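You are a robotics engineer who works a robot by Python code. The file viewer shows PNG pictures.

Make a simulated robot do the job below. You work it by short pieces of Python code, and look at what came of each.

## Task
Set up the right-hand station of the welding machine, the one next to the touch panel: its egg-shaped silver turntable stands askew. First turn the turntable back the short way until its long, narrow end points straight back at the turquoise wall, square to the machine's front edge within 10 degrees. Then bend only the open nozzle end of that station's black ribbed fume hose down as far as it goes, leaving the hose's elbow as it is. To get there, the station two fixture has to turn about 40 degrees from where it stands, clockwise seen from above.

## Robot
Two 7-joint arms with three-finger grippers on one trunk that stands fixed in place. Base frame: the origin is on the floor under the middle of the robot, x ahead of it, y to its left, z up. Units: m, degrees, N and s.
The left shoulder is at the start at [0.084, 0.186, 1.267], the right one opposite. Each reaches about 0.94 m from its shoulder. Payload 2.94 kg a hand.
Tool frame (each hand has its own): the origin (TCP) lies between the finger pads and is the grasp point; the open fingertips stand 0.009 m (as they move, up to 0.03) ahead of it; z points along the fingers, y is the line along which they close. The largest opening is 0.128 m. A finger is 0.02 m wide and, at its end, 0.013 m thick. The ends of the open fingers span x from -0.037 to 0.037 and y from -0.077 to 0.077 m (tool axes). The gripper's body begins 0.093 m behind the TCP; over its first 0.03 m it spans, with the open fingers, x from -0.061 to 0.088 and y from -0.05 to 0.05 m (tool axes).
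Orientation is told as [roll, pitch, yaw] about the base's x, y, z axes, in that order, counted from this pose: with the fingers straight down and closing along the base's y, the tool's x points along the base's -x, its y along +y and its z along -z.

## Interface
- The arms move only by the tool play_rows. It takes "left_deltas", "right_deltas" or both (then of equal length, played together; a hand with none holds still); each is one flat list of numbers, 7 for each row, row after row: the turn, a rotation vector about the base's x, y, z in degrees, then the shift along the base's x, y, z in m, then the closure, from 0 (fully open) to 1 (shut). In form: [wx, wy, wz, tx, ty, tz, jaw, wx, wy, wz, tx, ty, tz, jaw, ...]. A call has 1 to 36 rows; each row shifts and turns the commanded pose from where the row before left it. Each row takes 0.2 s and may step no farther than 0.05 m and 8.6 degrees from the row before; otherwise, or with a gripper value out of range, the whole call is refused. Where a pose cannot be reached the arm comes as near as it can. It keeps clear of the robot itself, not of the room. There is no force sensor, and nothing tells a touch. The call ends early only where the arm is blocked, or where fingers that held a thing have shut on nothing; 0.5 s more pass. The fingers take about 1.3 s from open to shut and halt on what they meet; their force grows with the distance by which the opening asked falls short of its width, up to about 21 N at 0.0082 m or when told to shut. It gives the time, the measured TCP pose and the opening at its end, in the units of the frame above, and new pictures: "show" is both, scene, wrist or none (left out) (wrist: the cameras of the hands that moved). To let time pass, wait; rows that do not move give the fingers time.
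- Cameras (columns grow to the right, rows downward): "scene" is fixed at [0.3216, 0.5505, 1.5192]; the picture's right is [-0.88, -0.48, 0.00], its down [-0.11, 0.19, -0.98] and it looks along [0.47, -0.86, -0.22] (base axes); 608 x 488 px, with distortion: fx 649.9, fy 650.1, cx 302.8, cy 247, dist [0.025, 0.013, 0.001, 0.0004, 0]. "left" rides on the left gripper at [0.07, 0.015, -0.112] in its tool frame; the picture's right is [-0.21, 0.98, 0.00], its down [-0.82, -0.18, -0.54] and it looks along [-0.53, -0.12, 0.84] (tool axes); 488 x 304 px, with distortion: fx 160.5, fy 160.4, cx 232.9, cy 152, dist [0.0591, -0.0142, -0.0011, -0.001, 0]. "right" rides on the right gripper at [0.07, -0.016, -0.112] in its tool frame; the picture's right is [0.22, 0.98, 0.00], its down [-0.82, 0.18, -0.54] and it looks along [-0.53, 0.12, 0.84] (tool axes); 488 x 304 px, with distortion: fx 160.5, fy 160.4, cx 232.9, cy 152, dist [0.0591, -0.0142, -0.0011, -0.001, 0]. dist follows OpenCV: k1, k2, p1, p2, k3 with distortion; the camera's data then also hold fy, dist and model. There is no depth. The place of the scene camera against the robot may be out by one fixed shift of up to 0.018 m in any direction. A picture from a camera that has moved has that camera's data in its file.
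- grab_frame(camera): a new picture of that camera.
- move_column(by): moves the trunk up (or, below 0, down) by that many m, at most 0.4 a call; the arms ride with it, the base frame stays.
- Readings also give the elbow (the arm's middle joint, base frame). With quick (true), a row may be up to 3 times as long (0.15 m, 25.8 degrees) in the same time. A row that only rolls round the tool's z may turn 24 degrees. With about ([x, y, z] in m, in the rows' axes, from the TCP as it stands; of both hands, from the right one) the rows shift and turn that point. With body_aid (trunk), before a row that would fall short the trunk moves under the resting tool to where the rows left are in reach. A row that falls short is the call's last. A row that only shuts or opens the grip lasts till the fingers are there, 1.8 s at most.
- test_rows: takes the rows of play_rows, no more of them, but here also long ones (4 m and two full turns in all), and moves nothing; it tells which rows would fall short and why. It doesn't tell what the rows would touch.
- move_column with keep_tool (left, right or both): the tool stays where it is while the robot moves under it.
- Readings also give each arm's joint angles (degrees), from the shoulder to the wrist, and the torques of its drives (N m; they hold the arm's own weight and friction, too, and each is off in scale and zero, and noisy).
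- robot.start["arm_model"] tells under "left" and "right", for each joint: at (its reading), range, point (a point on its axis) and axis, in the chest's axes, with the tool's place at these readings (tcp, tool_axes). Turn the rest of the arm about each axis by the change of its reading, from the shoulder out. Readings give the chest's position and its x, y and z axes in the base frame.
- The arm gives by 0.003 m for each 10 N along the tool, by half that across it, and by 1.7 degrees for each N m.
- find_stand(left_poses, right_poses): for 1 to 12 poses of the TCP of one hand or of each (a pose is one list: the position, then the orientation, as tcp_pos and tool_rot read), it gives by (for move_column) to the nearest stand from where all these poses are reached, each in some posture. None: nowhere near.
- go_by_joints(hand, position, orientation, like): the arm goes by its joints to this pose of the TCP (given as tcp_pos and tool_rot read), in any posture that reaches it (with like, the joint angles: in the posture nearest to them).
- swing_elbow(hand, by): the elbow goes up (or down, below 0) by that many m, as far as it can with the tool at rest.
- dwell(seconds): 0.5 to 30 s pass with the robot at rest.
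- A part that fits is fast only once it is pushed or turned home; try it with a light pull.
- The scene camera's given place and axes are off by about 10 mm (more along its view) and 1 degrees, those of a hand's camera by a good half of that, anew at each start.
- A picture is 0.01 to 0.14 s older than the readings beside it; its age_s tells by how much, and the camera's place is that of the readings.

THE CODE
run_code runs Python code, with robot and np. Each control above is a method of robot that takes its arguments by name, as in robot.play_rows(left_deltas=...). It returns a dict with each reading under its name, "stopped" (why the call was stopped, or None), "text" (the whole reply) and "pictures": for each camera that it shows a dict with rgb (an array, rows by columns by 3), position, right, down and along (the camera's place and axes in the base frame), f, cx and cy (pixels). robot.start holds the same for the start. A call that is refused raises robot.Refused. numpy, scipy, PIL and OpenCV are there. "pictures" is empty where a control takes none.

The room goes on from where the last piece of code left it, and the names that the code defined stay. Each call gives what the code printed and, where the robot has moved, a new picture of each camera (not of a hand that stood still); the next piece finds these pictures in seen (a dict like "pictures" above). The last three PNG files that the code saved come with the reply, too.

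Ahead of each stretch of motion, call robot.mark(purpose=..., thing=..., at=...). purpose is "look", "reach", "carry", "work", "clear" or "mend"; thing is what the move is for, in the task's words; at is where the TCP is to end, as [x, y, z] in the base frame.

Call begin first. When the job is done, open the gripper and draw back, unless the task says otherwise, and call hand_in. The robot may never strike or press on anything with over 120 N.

Request:
begin()

```text
The code runs in /workdir/runs/start0.
t: 0.0
left_tcp_pos: [0.4809, 0.0825, 1.4621]
left_tool_rot: [-0.1, 0.0, 0.0]
left_finger_gap: 0.1283
left_joint angles: [164.7, 58.9, -94.3, 74.1, -45.8, 115.2, -124.6]
left_joint torques: [19.07, 1.26, 6.27, -5.53, -0.13, 0.18, -0.1]
left_elbow: [0.2956, 0.3108, 1.536]
right_tcp_pos: [0.3294, -0.2483, 1.4629]
right_tool_rot: [0.0, 0.0, -0.1]
right_finger_gap: 0.1281
right_joint angles: [37.6, 145.4, 26.4, 90.6, -28.0, 115.2, -145.6]
right_joint torques: [6.08, 8.43, 4.95, -6.32, 0.13, -0.16, 0.04]
right_elbow: [0.0813, -0.3993, 1.5324]
trunk travel left (down, up): [-0.448, 0.1]
chest position: [0.0437, -0.0003, 1.2415]
chest axes: [[0.9095, -0.0002, -0.4156], [0.0002, 1.0, 0.0], [0.4156, -0.0001, 0.9095]]
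at 0 s; pictures: scene, right, left
```

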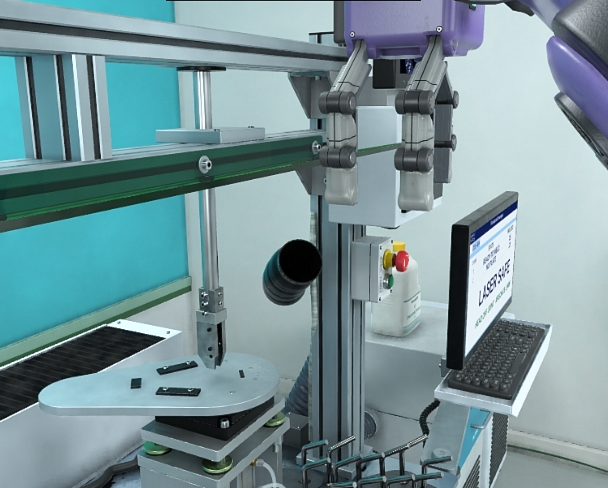

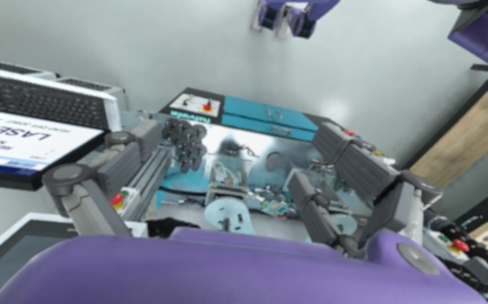

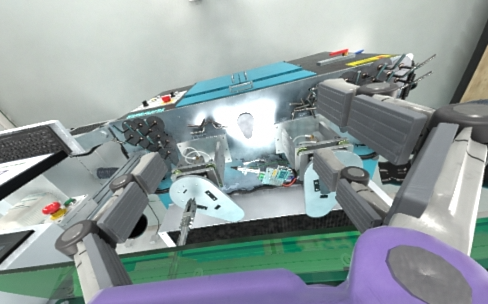

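```python
import cv2, json
from PIL import Image
s=robot.start
print(s.keys())
for k,p in s['pictures'].items():
    print(k,{a:b for a,b in p.items() if a!='rgb'})
print(s['arm_model'])
def big(p,name,box=None,sc=3):
    im=p['rgb']
    if box: im=im[box[1]:box[3],box[0]:box[2]]
    im=cv2.resize(np.ascontiguousarray(im),None,fx=sc,fy=sc,interpolation=cv2.INTER_CUBIC)
    Image.fromarray(im).save(name)
P0=s['pictures']
big(P0['scene'],'a.png',sc=2.5)
big(P0['left'],'b.png',sc=3)
big(P0['right'],'c.png',sc=3)
```

```text
dict_keys(['stopped', 'text', 't', 'left_tcp_pos', 'left_tool_rot', 'left_finger_gap', 'left_joint angles', 'left_joint torques', 'left_elbow', 'right_tcp_pos', 'right_tool_rot', 'right_finger_gap', 'right_joint angles', 'right_joint torques', 'right_elbow', 'trunk travel left (down, up)', 'chest position', 'chest axes', 'pictures', 'arm_model'])
scene {'position': array([0.3216, 0.5505, 1.5192]), 'right': array([-0.8784, -0.478 ,  0.    ]), 'down': array([-0.1053,  0.1934, -0.9755]), 'along': array([ 0.4662, -0.8568, -0.2202]), 'f': 649.9, 'cx': 302.8, 'cy': 247.0, 'fy': 650.1, 'dist': array([0.025 , 0.013 , 0.001 , 0.0004, 0.    ]), 'model': 'radial', 'age_s': 0.082}
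right {'position': array([ 0.259, -0.266,  1.576]), 'right': array([-2.161e-01,  9.764e-01, -7.000e-04]), 'down': array([0.8205, 0.182 , 0.5419]), 'along': array([ 0.5292,  0.1166, -0.8405]), 'f': 160.5, 'cx': 232.9, 'cy': 152.0, 'fy': 160.4, 'dist': array([ 0.0591, -0.0142, -0.0011, -0.001 ,  0.    ]), 'model': 'radial', 'age_s': 0.047}
left {'position': array([0.4118, 0.0977, 1.5749]), 'right': array([2.143e-01, 9.767e-01, 6.000e-04]), 'down': array([ 0.8208, -0.1805,  0.5419]), 'along': array([ 0.5294, -0.1157, -0.8405]), 'f': 160.5, 'cx': 232.9, 'cy': 152.0, 'fy': 160.4, 'dist': array([ 0.0591, -0.0142, -0.0011, -0.001 ,  0.    ]), 'model': 'radial', 'age_s': 0.019}
{'left': {'at': [164.71, 58.92, -94.27, 74.08, -45.84, 115.16, -124.65], 'range': [[-66.0, 170.0], [-23.0, 147.0], [-147.0, 147.0], [2.0, 144.0], [-164.0, 164.0], [-115.0, 115.0], [-172.0, 172.0]], 'point': [[0.02, 0.1256, 0.0], [0.0257, 0.186, 0.0405], [0.0472, 0.2323, 0.137], [0.105, 0.3121, 0.3741], [0.1402, 0.2525, 0.4621], [0.2067, 0.0825, 0.5995], [0.2296, 0.0825, 0.5495]], 'axis': [[0.0, -0.9553, -0.2955], [-0.9646, -0.0779, 0.2519], [-0.1968, -0.4232, -0.8844], [0.9489, 0.1449, -0.2804], [-0.2913, 0.744, -0.6013], [0.7482, 0.5689, 0.3414], [-0.4157, 0.0009, 0.9095]], 'slides': [False, False, False, False, False, False, False], 'tcp': [0.3057, 0.0823, 0.383], 'tool_axes': [[-0.9095, -0.0004, -0.4157], [0.0, 1.0, -0.0009], [0.4157, -0.0009, -0.9095]]}, 'right': {'at': [37.56, 145.42, 26.38, 90.63, -28.02, 115.16, -145.56], 'range': [[-66.0, 170.0], [-23.0, 147.0], [-147.0, 147.0], [2.0, 144.0], [-164.0, 164.0], [-115.0, 115.0], [-172.0, 172.0]], 'point': [[0.02, -0.1256, 0.0], [0.0332, -0.1973, 0.0043], [-0.008, -0.2634, 0.0808], [-0.0886, -0.4019, 0.2814], [-0.0463, -0.3655, 0.3785], [0.0683, -0.2485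, 0.5378], [0.0912, -0.2484, 0.4878]], 'axis': [[0.0, -0.9553, 0.2955], [-0.7927, -0.1801, -0.5823], [-0.3772, -0.6055, 0.7008], [-0.7812, 0.6144, 0.1104], [0.5015, 0.5124, 0.6971], [-0.515, 0.8243, -0.2354], [0.416, 0.0002, -0.9094]], 'slides': [False, False, False, False, False, False, False], 'tcp': [0.1673, -0.2484, 0.3213], 'tool_axes': [[-0.9094, -0.0008, -0.416], [-0.0009, 1.0, -0.0001], [0.416, 0.0002, -0.9094]]}}
at 0 s; pictures: a.png, b.png, c.png
```

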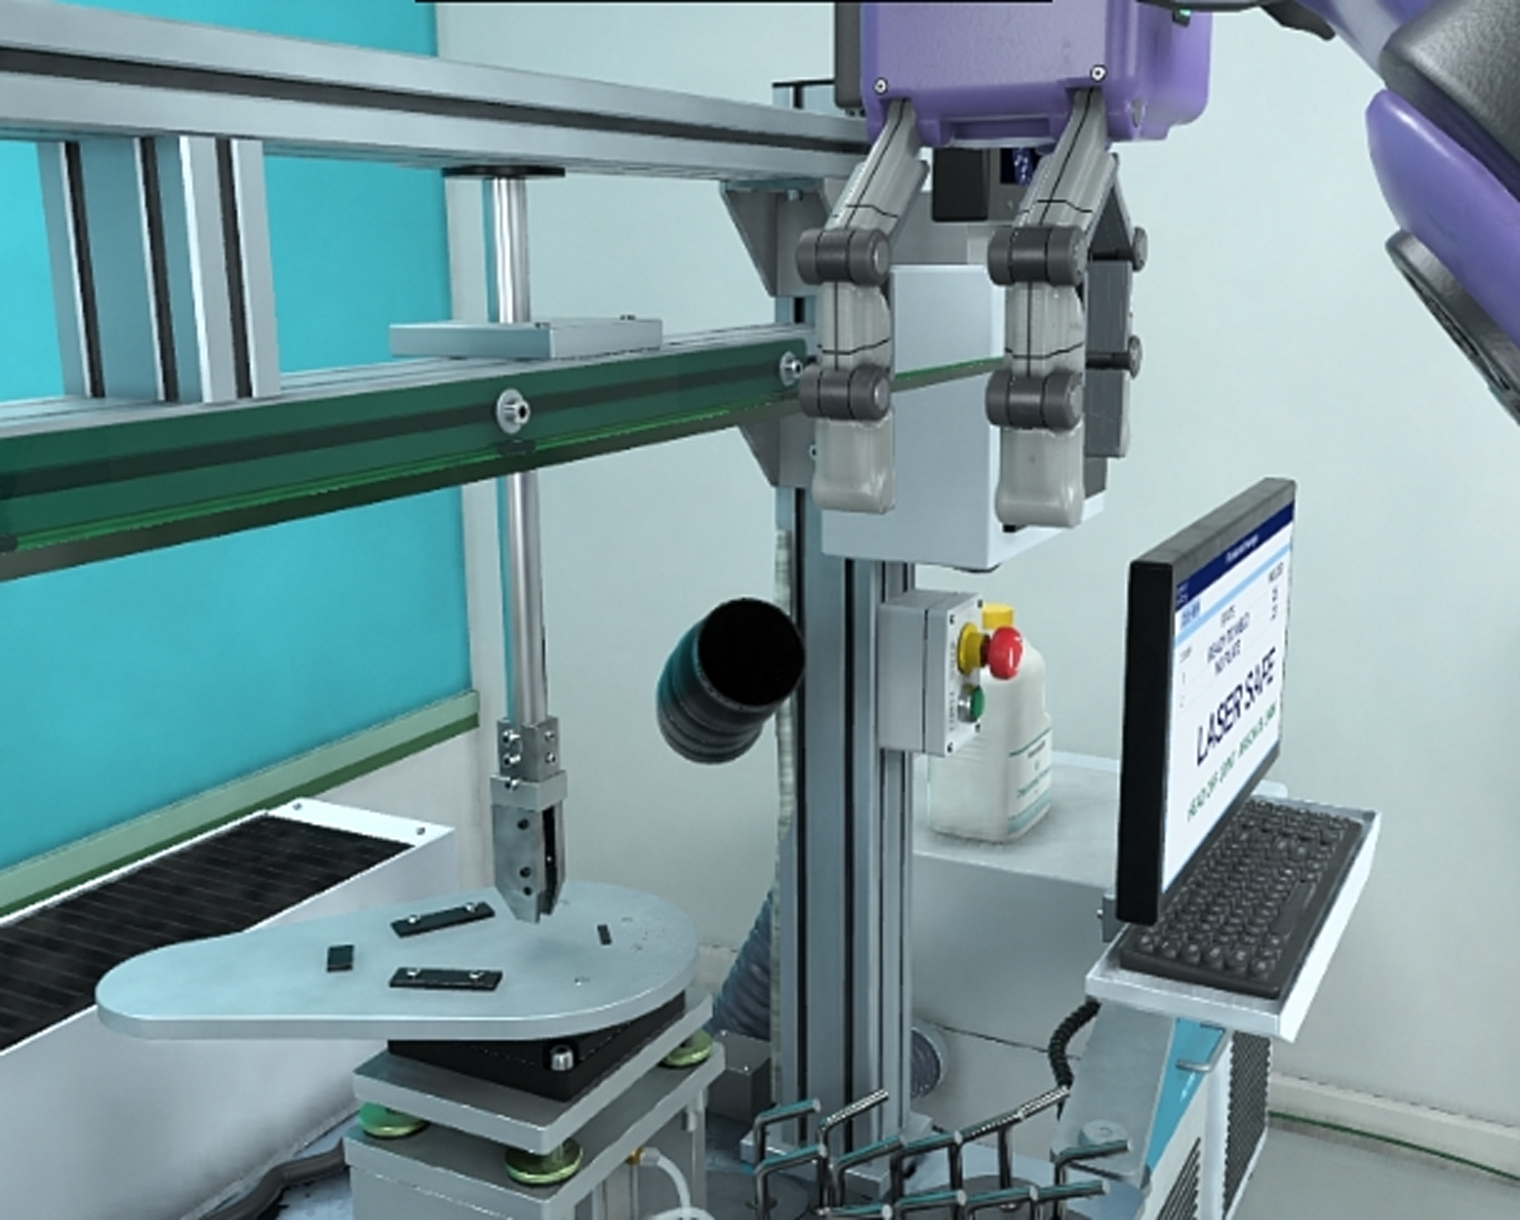

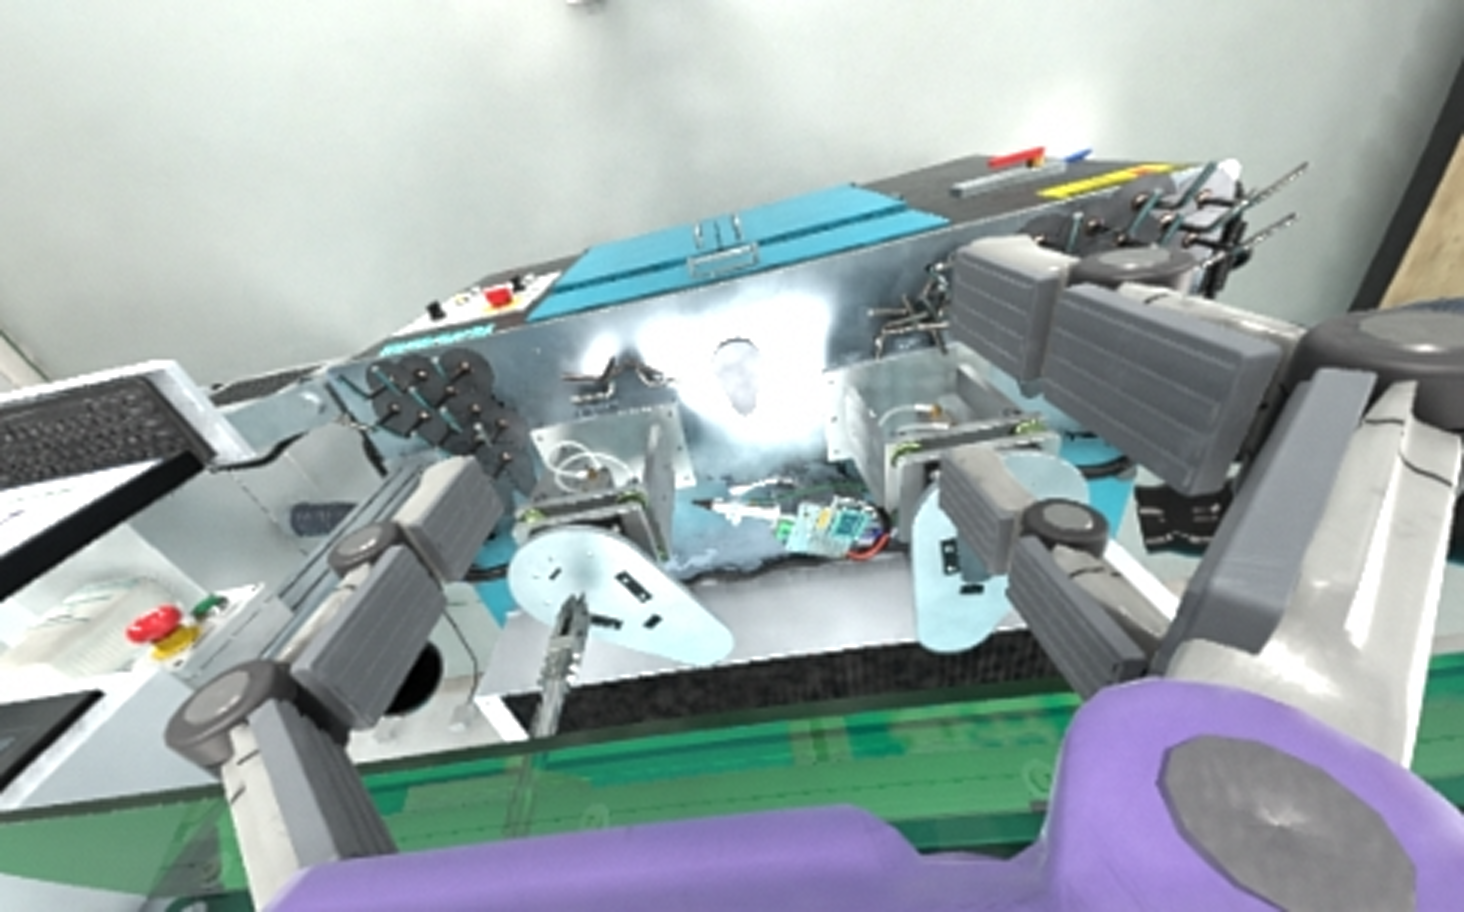

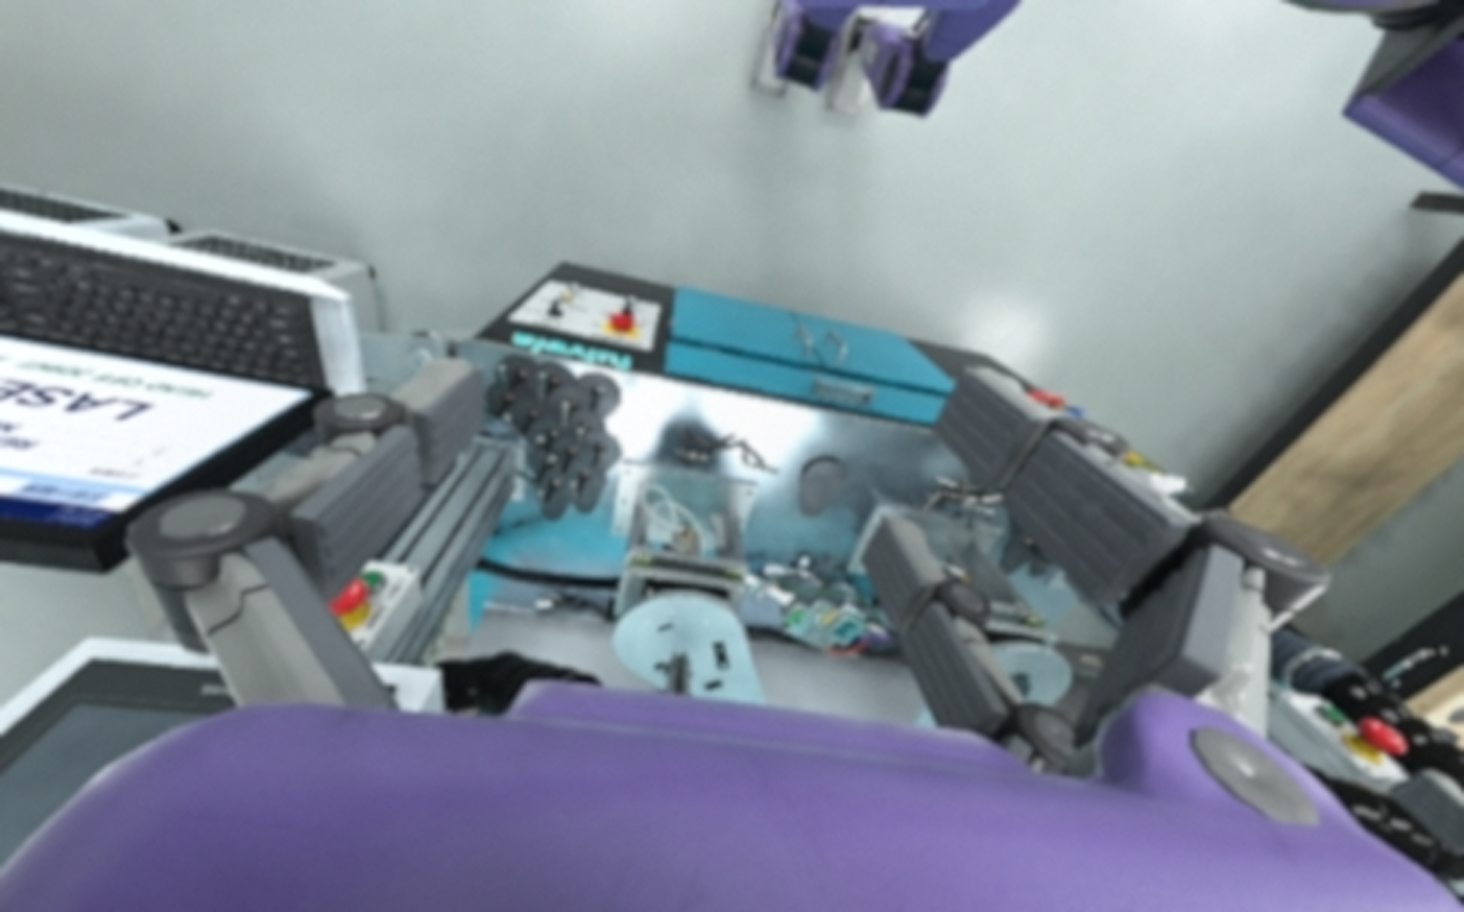

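```python
def ray(p,u,v):
    K=np.array([[p['f'],0,p['cx']],[0,p.get('fy',p['f']),p['cy']],[0,0,1]])
    x,y=cv2.undistortPointsIter(np.array([[[u,v]]],float),K,np.array(p['dist']),None,None,(3,50,1e-9))[0,0]
    d=x*np.array(p['right'])+y*np.array(p['down'])+np.array(p['along'])
    return np.array(p['position']),d/np.linalg.norm(d)
def proj(p,X):
    X=np.atleast_2d(np.array(X,float))-p['position']
    R=np.array([p['right'],p['down'],p['along']])
    K=np.array([[p['f'],0,p['cx']],[0,p.get('fy',p['f']),p['cy']],[0,0,1]])
    return cv2.projectPoints((X@R.T).reshape(-1,1,3),np.zeros(3),np.zeros(3),K,np.array(p['dist']))[0].reshape(-1,2)
def tri(*rs):
    A=np.zeros((3,3));b=np.zeros(3)
    for o,d in rs:
        M=np.eye(3)-np.outer(d,d);A+=M;b+=M@o
    X=np.linalg.solve(A,b)
    return X.round(4),[round(float(np.linalg.norm(np.cross(X-o,d))),4) for o,d in rs]
def onz(r,z):
    o,d=r;return o+d*(z-o[2])/d[2]
def U(u,v,sc,box=(0,0)): return ((u+.5)/sc-.5+box[0],(v+.5)/sc-.5+box[1])
S,L,R=P0['scene'],P0['left'],P0['right']
for n,a,b,c in [('blk',(340,957),(654,621),(714,685)),('slot',(604,934),(555,574),(666,627)),('near',(445,978),(633,587),(721,657)),('far',(442,918),(604,622),None),('tip',(540,920),(578,597),(680,655)),('estop',(1005,652),(152,625),(349,596)),('green',(972,705),(207,606),(372,580)),('hose',(750,652),(410,678),None)]:
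    rs=[ray(S,*U(*a,2.5)),ray(L,*U(*b,3))]
    if c: rs.append(ray(R,*U(*c,3)))
    print(n,tri(*rs), tri(*rs[:2]))
big(S,'a.png',(230,200,380,340),8)
big(L,'b.png',(100,140,270,290),8)
big(R,'c.png',(110,160,280,260),8)
```

```text
blk (array([ 0.9436, -0.0889,  1.1302]), [0.0043, 0.0047, 0.0037]) (array([ 0.9339, -0.0818,  1.1357]), [0.0028, 0.0028])
slot (array([ 0.8284, -0.1876,  1.129 ]), [0.0023, 0.0024, 0.0021]) (array([ 0.8239, -0.1829,  1.132 ]), [0.0014, 0.0014])
near (array([ 0.8728, -0.0962,  1.1305]), [0.0034, 0.0026, 0.0035]) (array([ 0.8677, -0.0923,  1.1326]), [0.002, 0.002])
far (array([ 0.916 , -0.1473,  1.1385]), [0.0037, 0.0037]) (array([ 0.916 , -0.1473,  1.1385]), [0.0037, 0.0037])
tip (array([ 0.8566, -0.1614,  1.1462]), [0.0059, 0.0016, 0.0047]) (array([ 0.8555, -0.1615,  1.144 ]), [0.0036, 0.0036])
estop (array([ 0.7017, -0.5199,  1.2418]), [0.0021, 0.0025, 0.0006]) (array([ 0.7053, -0.5294,  1.2381]), [0.0019, 0.0019])
green (array([ 0.7278, -0.5256,  1.1975]), [0.0018, 0.0027, 0.0014]) (array([ 0.7289, -0.5292,  1.1954]), [0.0021, 0.0021])
hose (array([ 0.7732, -0.2649,  1.2906]), [0.0032, 0.0032]) (array([ 0.7732, -0.2649,  1.2906]), [0.0032, 0.0032])
at 0 s; pictures: a.png, b.png, c.png
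```

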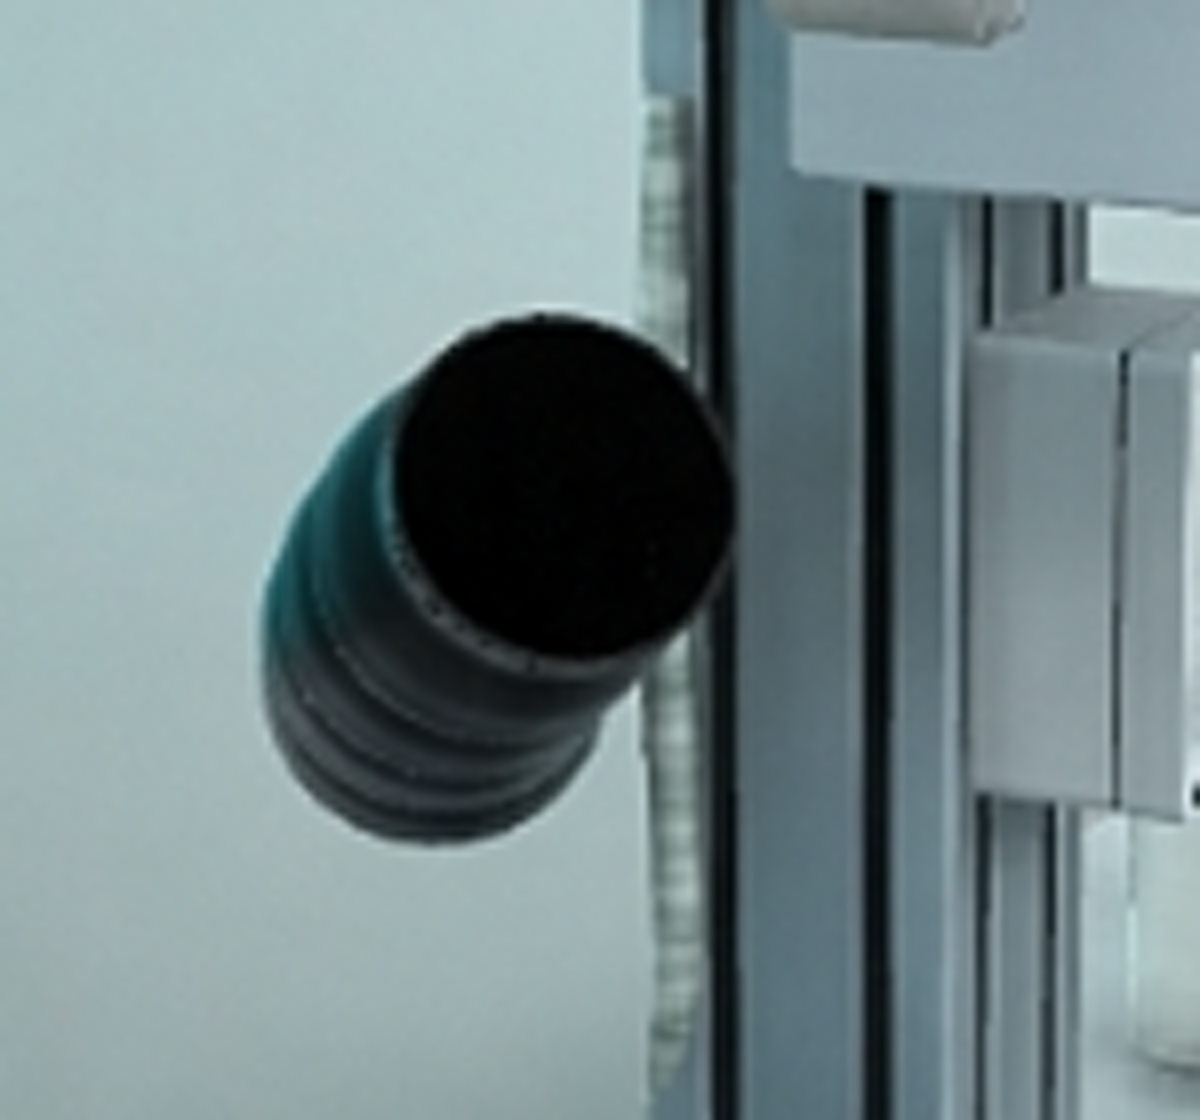

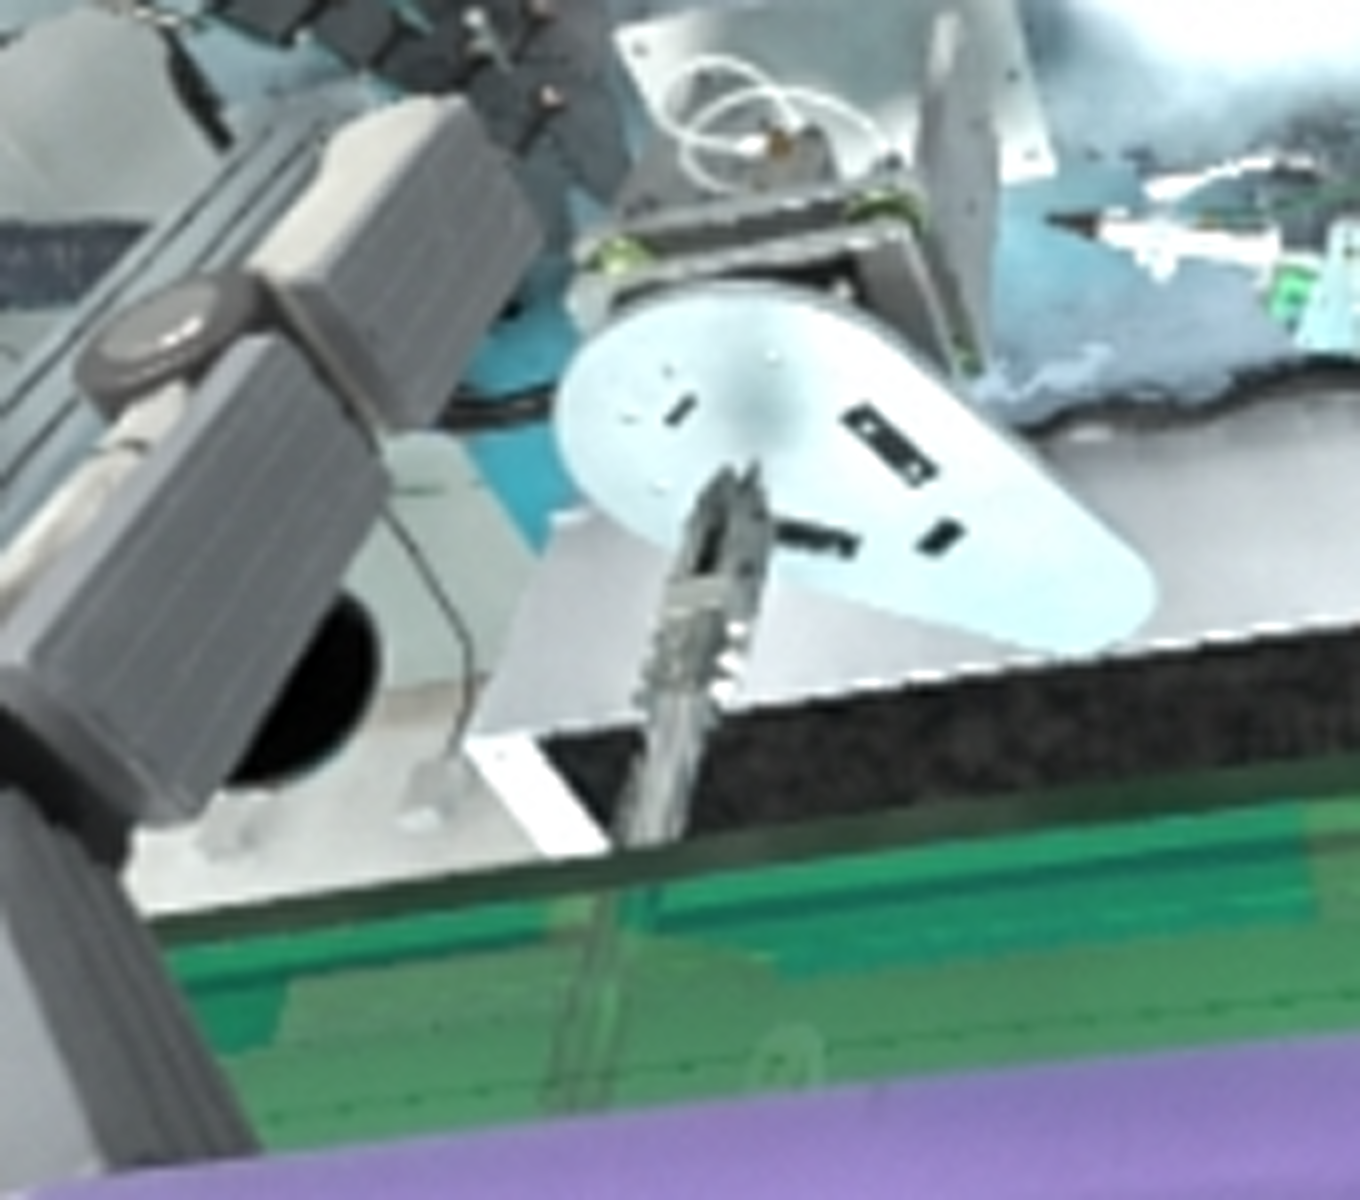

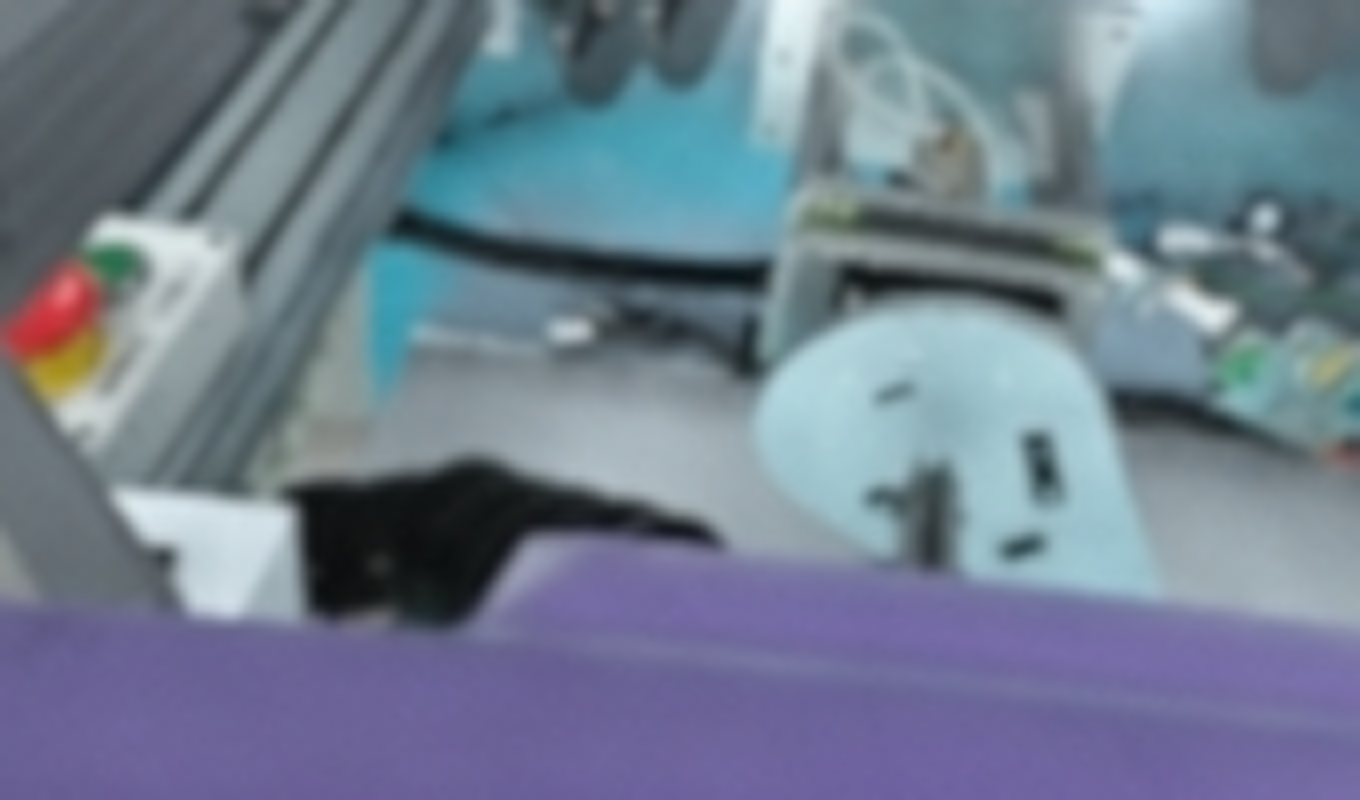

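```python
def ortho(p,z,xr=(0.6,1.2),yr=(-0.45,0.45),res=0.001):
    xs=np.arange(xr[1],xr[0],-res);ys=np.arange(yr[1],yr[0],-res)
    Y,X=np.meshgrid(ys,xs)
    uv=proj(p,np.c_[X.ravel(),Y.ravel(),np.full(X.size,z)]).reshape(*X.shape,2).astype(np.float32)
    im=cv2.remap(np.ascontiguousarray(p['rgb']),uv[...,0],uv[...,1],cv2.INTER_CUBIC)
    for x in np.arange(np.ceil(xr[0]*20)/20,xr[1],0.05):
        r=int(round((xr[1]-x)/res)); im[min(r,im.shape[0]-1),::4]=(255,0,0); cv2.putText(im,'%.2f'%x,(0,r),0,0.4,(255,255,0))
    for y in np.arange(np.ceil(yr[0]*20)/20,yr[1],0.05):
        c=int(round((yr[1]-y)/res)); im[::4,min(c,im.shape[1]-1)]=(255,0,0); cv2.putText(im,'%.2f'%y,(c,12),0,0.4,(255,255,0))
    return im
for n,p in zip('abc',(S,L,R)):
    Image.fromarray(ortho(p,1.129,(0.65,1.2),(-0.35,0.55),0.00075)).save(n+'.png')
```

```text
at 0 s; pictures: a.png, b.png, c.png
```

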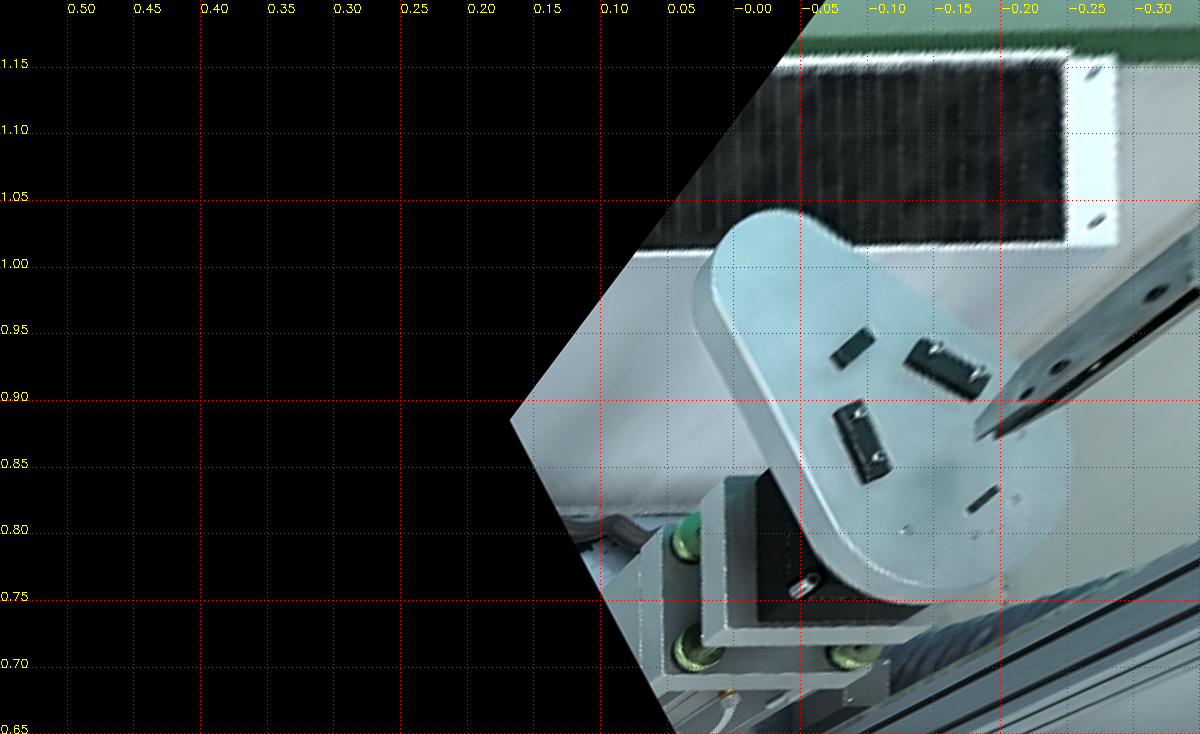

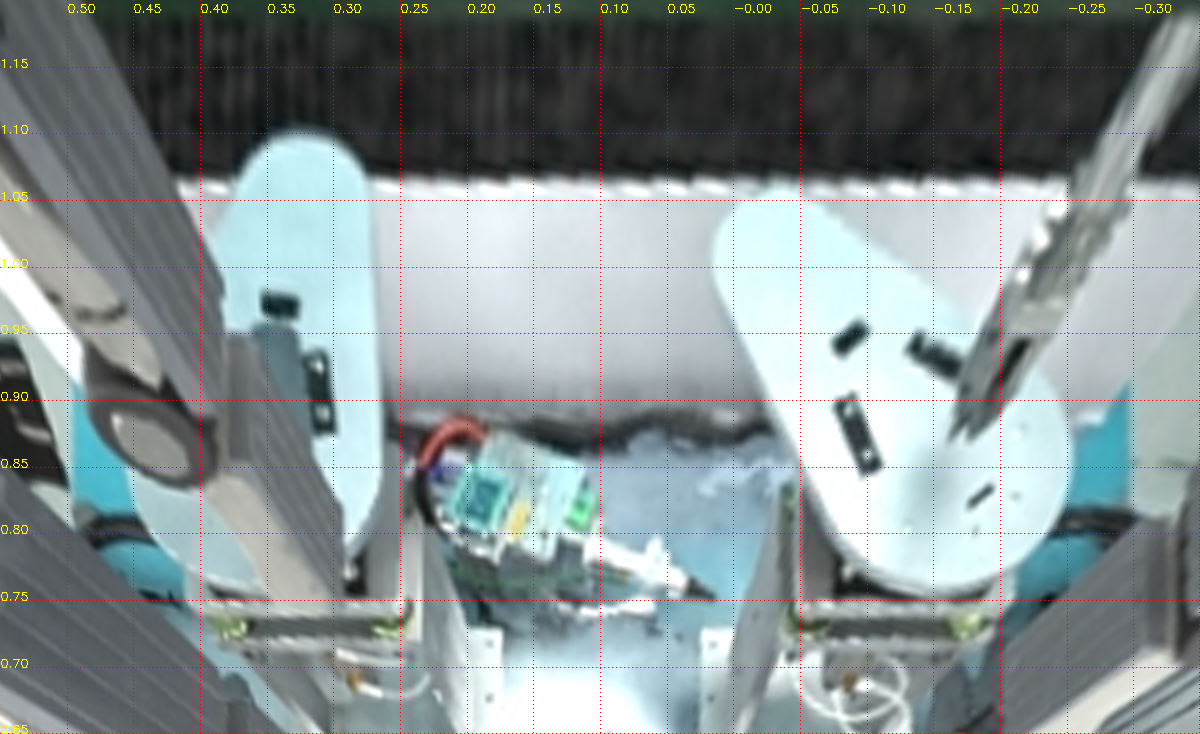

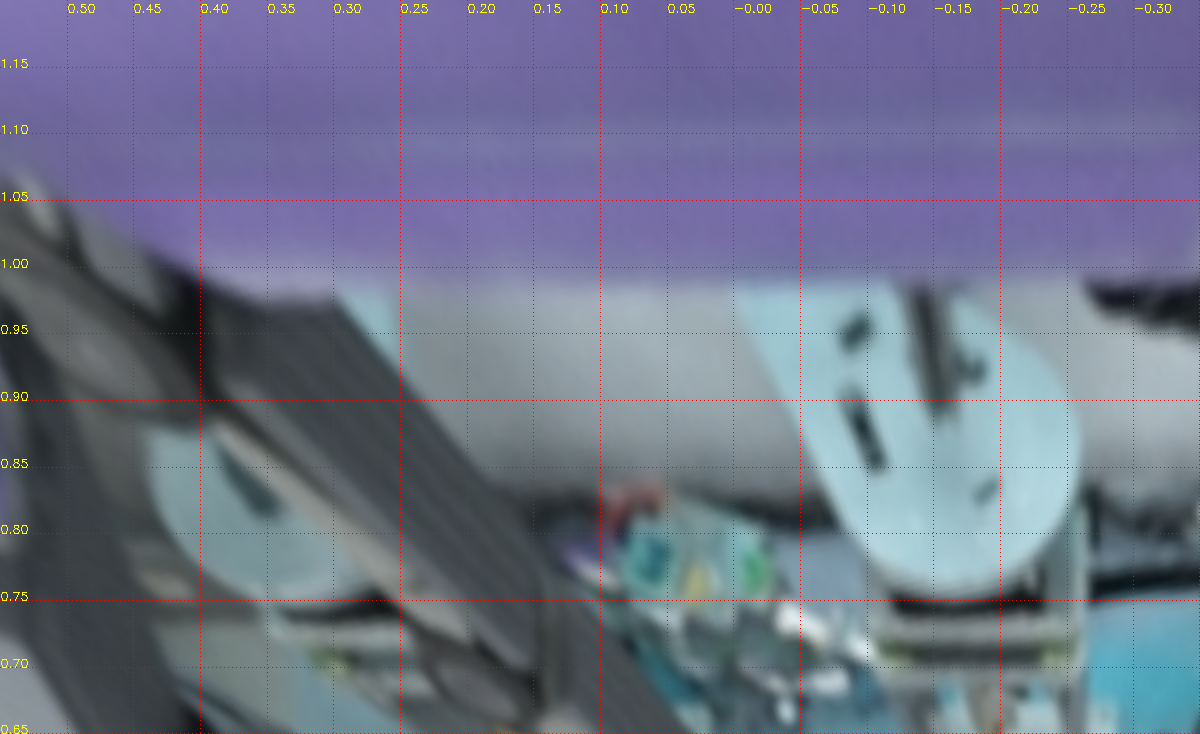

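```python
def yline(r1,r2):
    (o1,d1),(o2,d2)=r1,r2
    t=np.linalg.solve(np.c_[d1[[0,2]],-d2[[0,2]]],(o2-o1)[[0,2]])
    return (o1+t[0]*d1).round(3),(o2+t[1]*d2).round(3)
s_=lambda u,v:ray(S,*U(u,v,2.5)); l_=lambda u,v:ray(L,*U(u,v,3)); r_=lambda u,v:ray(R,*U(u,v,3))
print('shield edge',yline(s_(0,580),l_(500,742)),yline(s_(700,432),l_(0,812)),yline(s_(1000,362),l_(500,756)))
print('bolt',tri(s_(512,411),l_(594,820)))
print('tray corner',tri(s_(1283,1020),l_(160,360),r_(343,290)))
print('tray corner2',tri(s_(1088,975),l_(245,455)))
print('monitor bottom',tri(s_(1160,920),l_(190,452),r_(318,392)))
print('monitor top',tri(s_(1172,563),r_(100,545)))
print('base plate corner',tri(s_(548,1128),ray(L,*U(905,232,8,(100,140))),ray(R,*U(1095,285,8,(110,160)))))
print('panel corner',tri(s_(990,568),ray(R,*U(110,490,8,(110,160)))), tri(s_(825,553),ray(R,*U(298,505,8,(110,160)))))
print('bellows corner',tri(s_(455,828),l_(474,697)))
big(S,'a.png',(120,320,320,488),7)
big(S,'b.png',(280,400,480,488),7)
im=(255*(R['rgb']/255.)**0.5).astype(np.uint8)
big({'rgb':im},'c.png',(130,200,220,250),14)
```

```text
shield edge (array([0.629, 0.326, 1.45 ]), array([ 0.629, -0.048,  1.45 ])) (array([0.62 , 0.046, 1.456]), array([ 0.62 , -0.308,  1.456])) (array([ 0.616, -0.251,  1.464]), array([ 0.616, -0.037,  1.464]))
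bolt (array([ 0.768 , -0.0476,  1.4401]), [0.0099, 0.0099])
tray corner (array([ 0.5156, -0.6671,  0.9354]), [0.006, 0.0063, 0.0022])
tray corner2 (array([ 0.6628, -0.6409,  0.9523]), [0.0053, 0.0053])
monitor bottom (array([ 0.6267, -0.6776,  0.9923]), [0.0048, 0.0108, 0.0094])
monitor top (array([ 0.6213, -0.6554,  1.2881]), [0.0027, 0.0027])
base plate corner (array([ 0.7946, -0.0788,  1.0649]), [0.0048, 0.009, 0.0055])
panel corner (array([ 0.695 , -0.4609,  1.3124]), [0.0004, 0.0004]) (array([ 0.7813, -0.4234,  1.2942]), [0.0313, 0.0313])
bellows corner (array([ 1.2231, -0.5368,  1.0129]), [0.0002, 0.0002])
at 0 s; pictures: a.png, b.png, c.png
```

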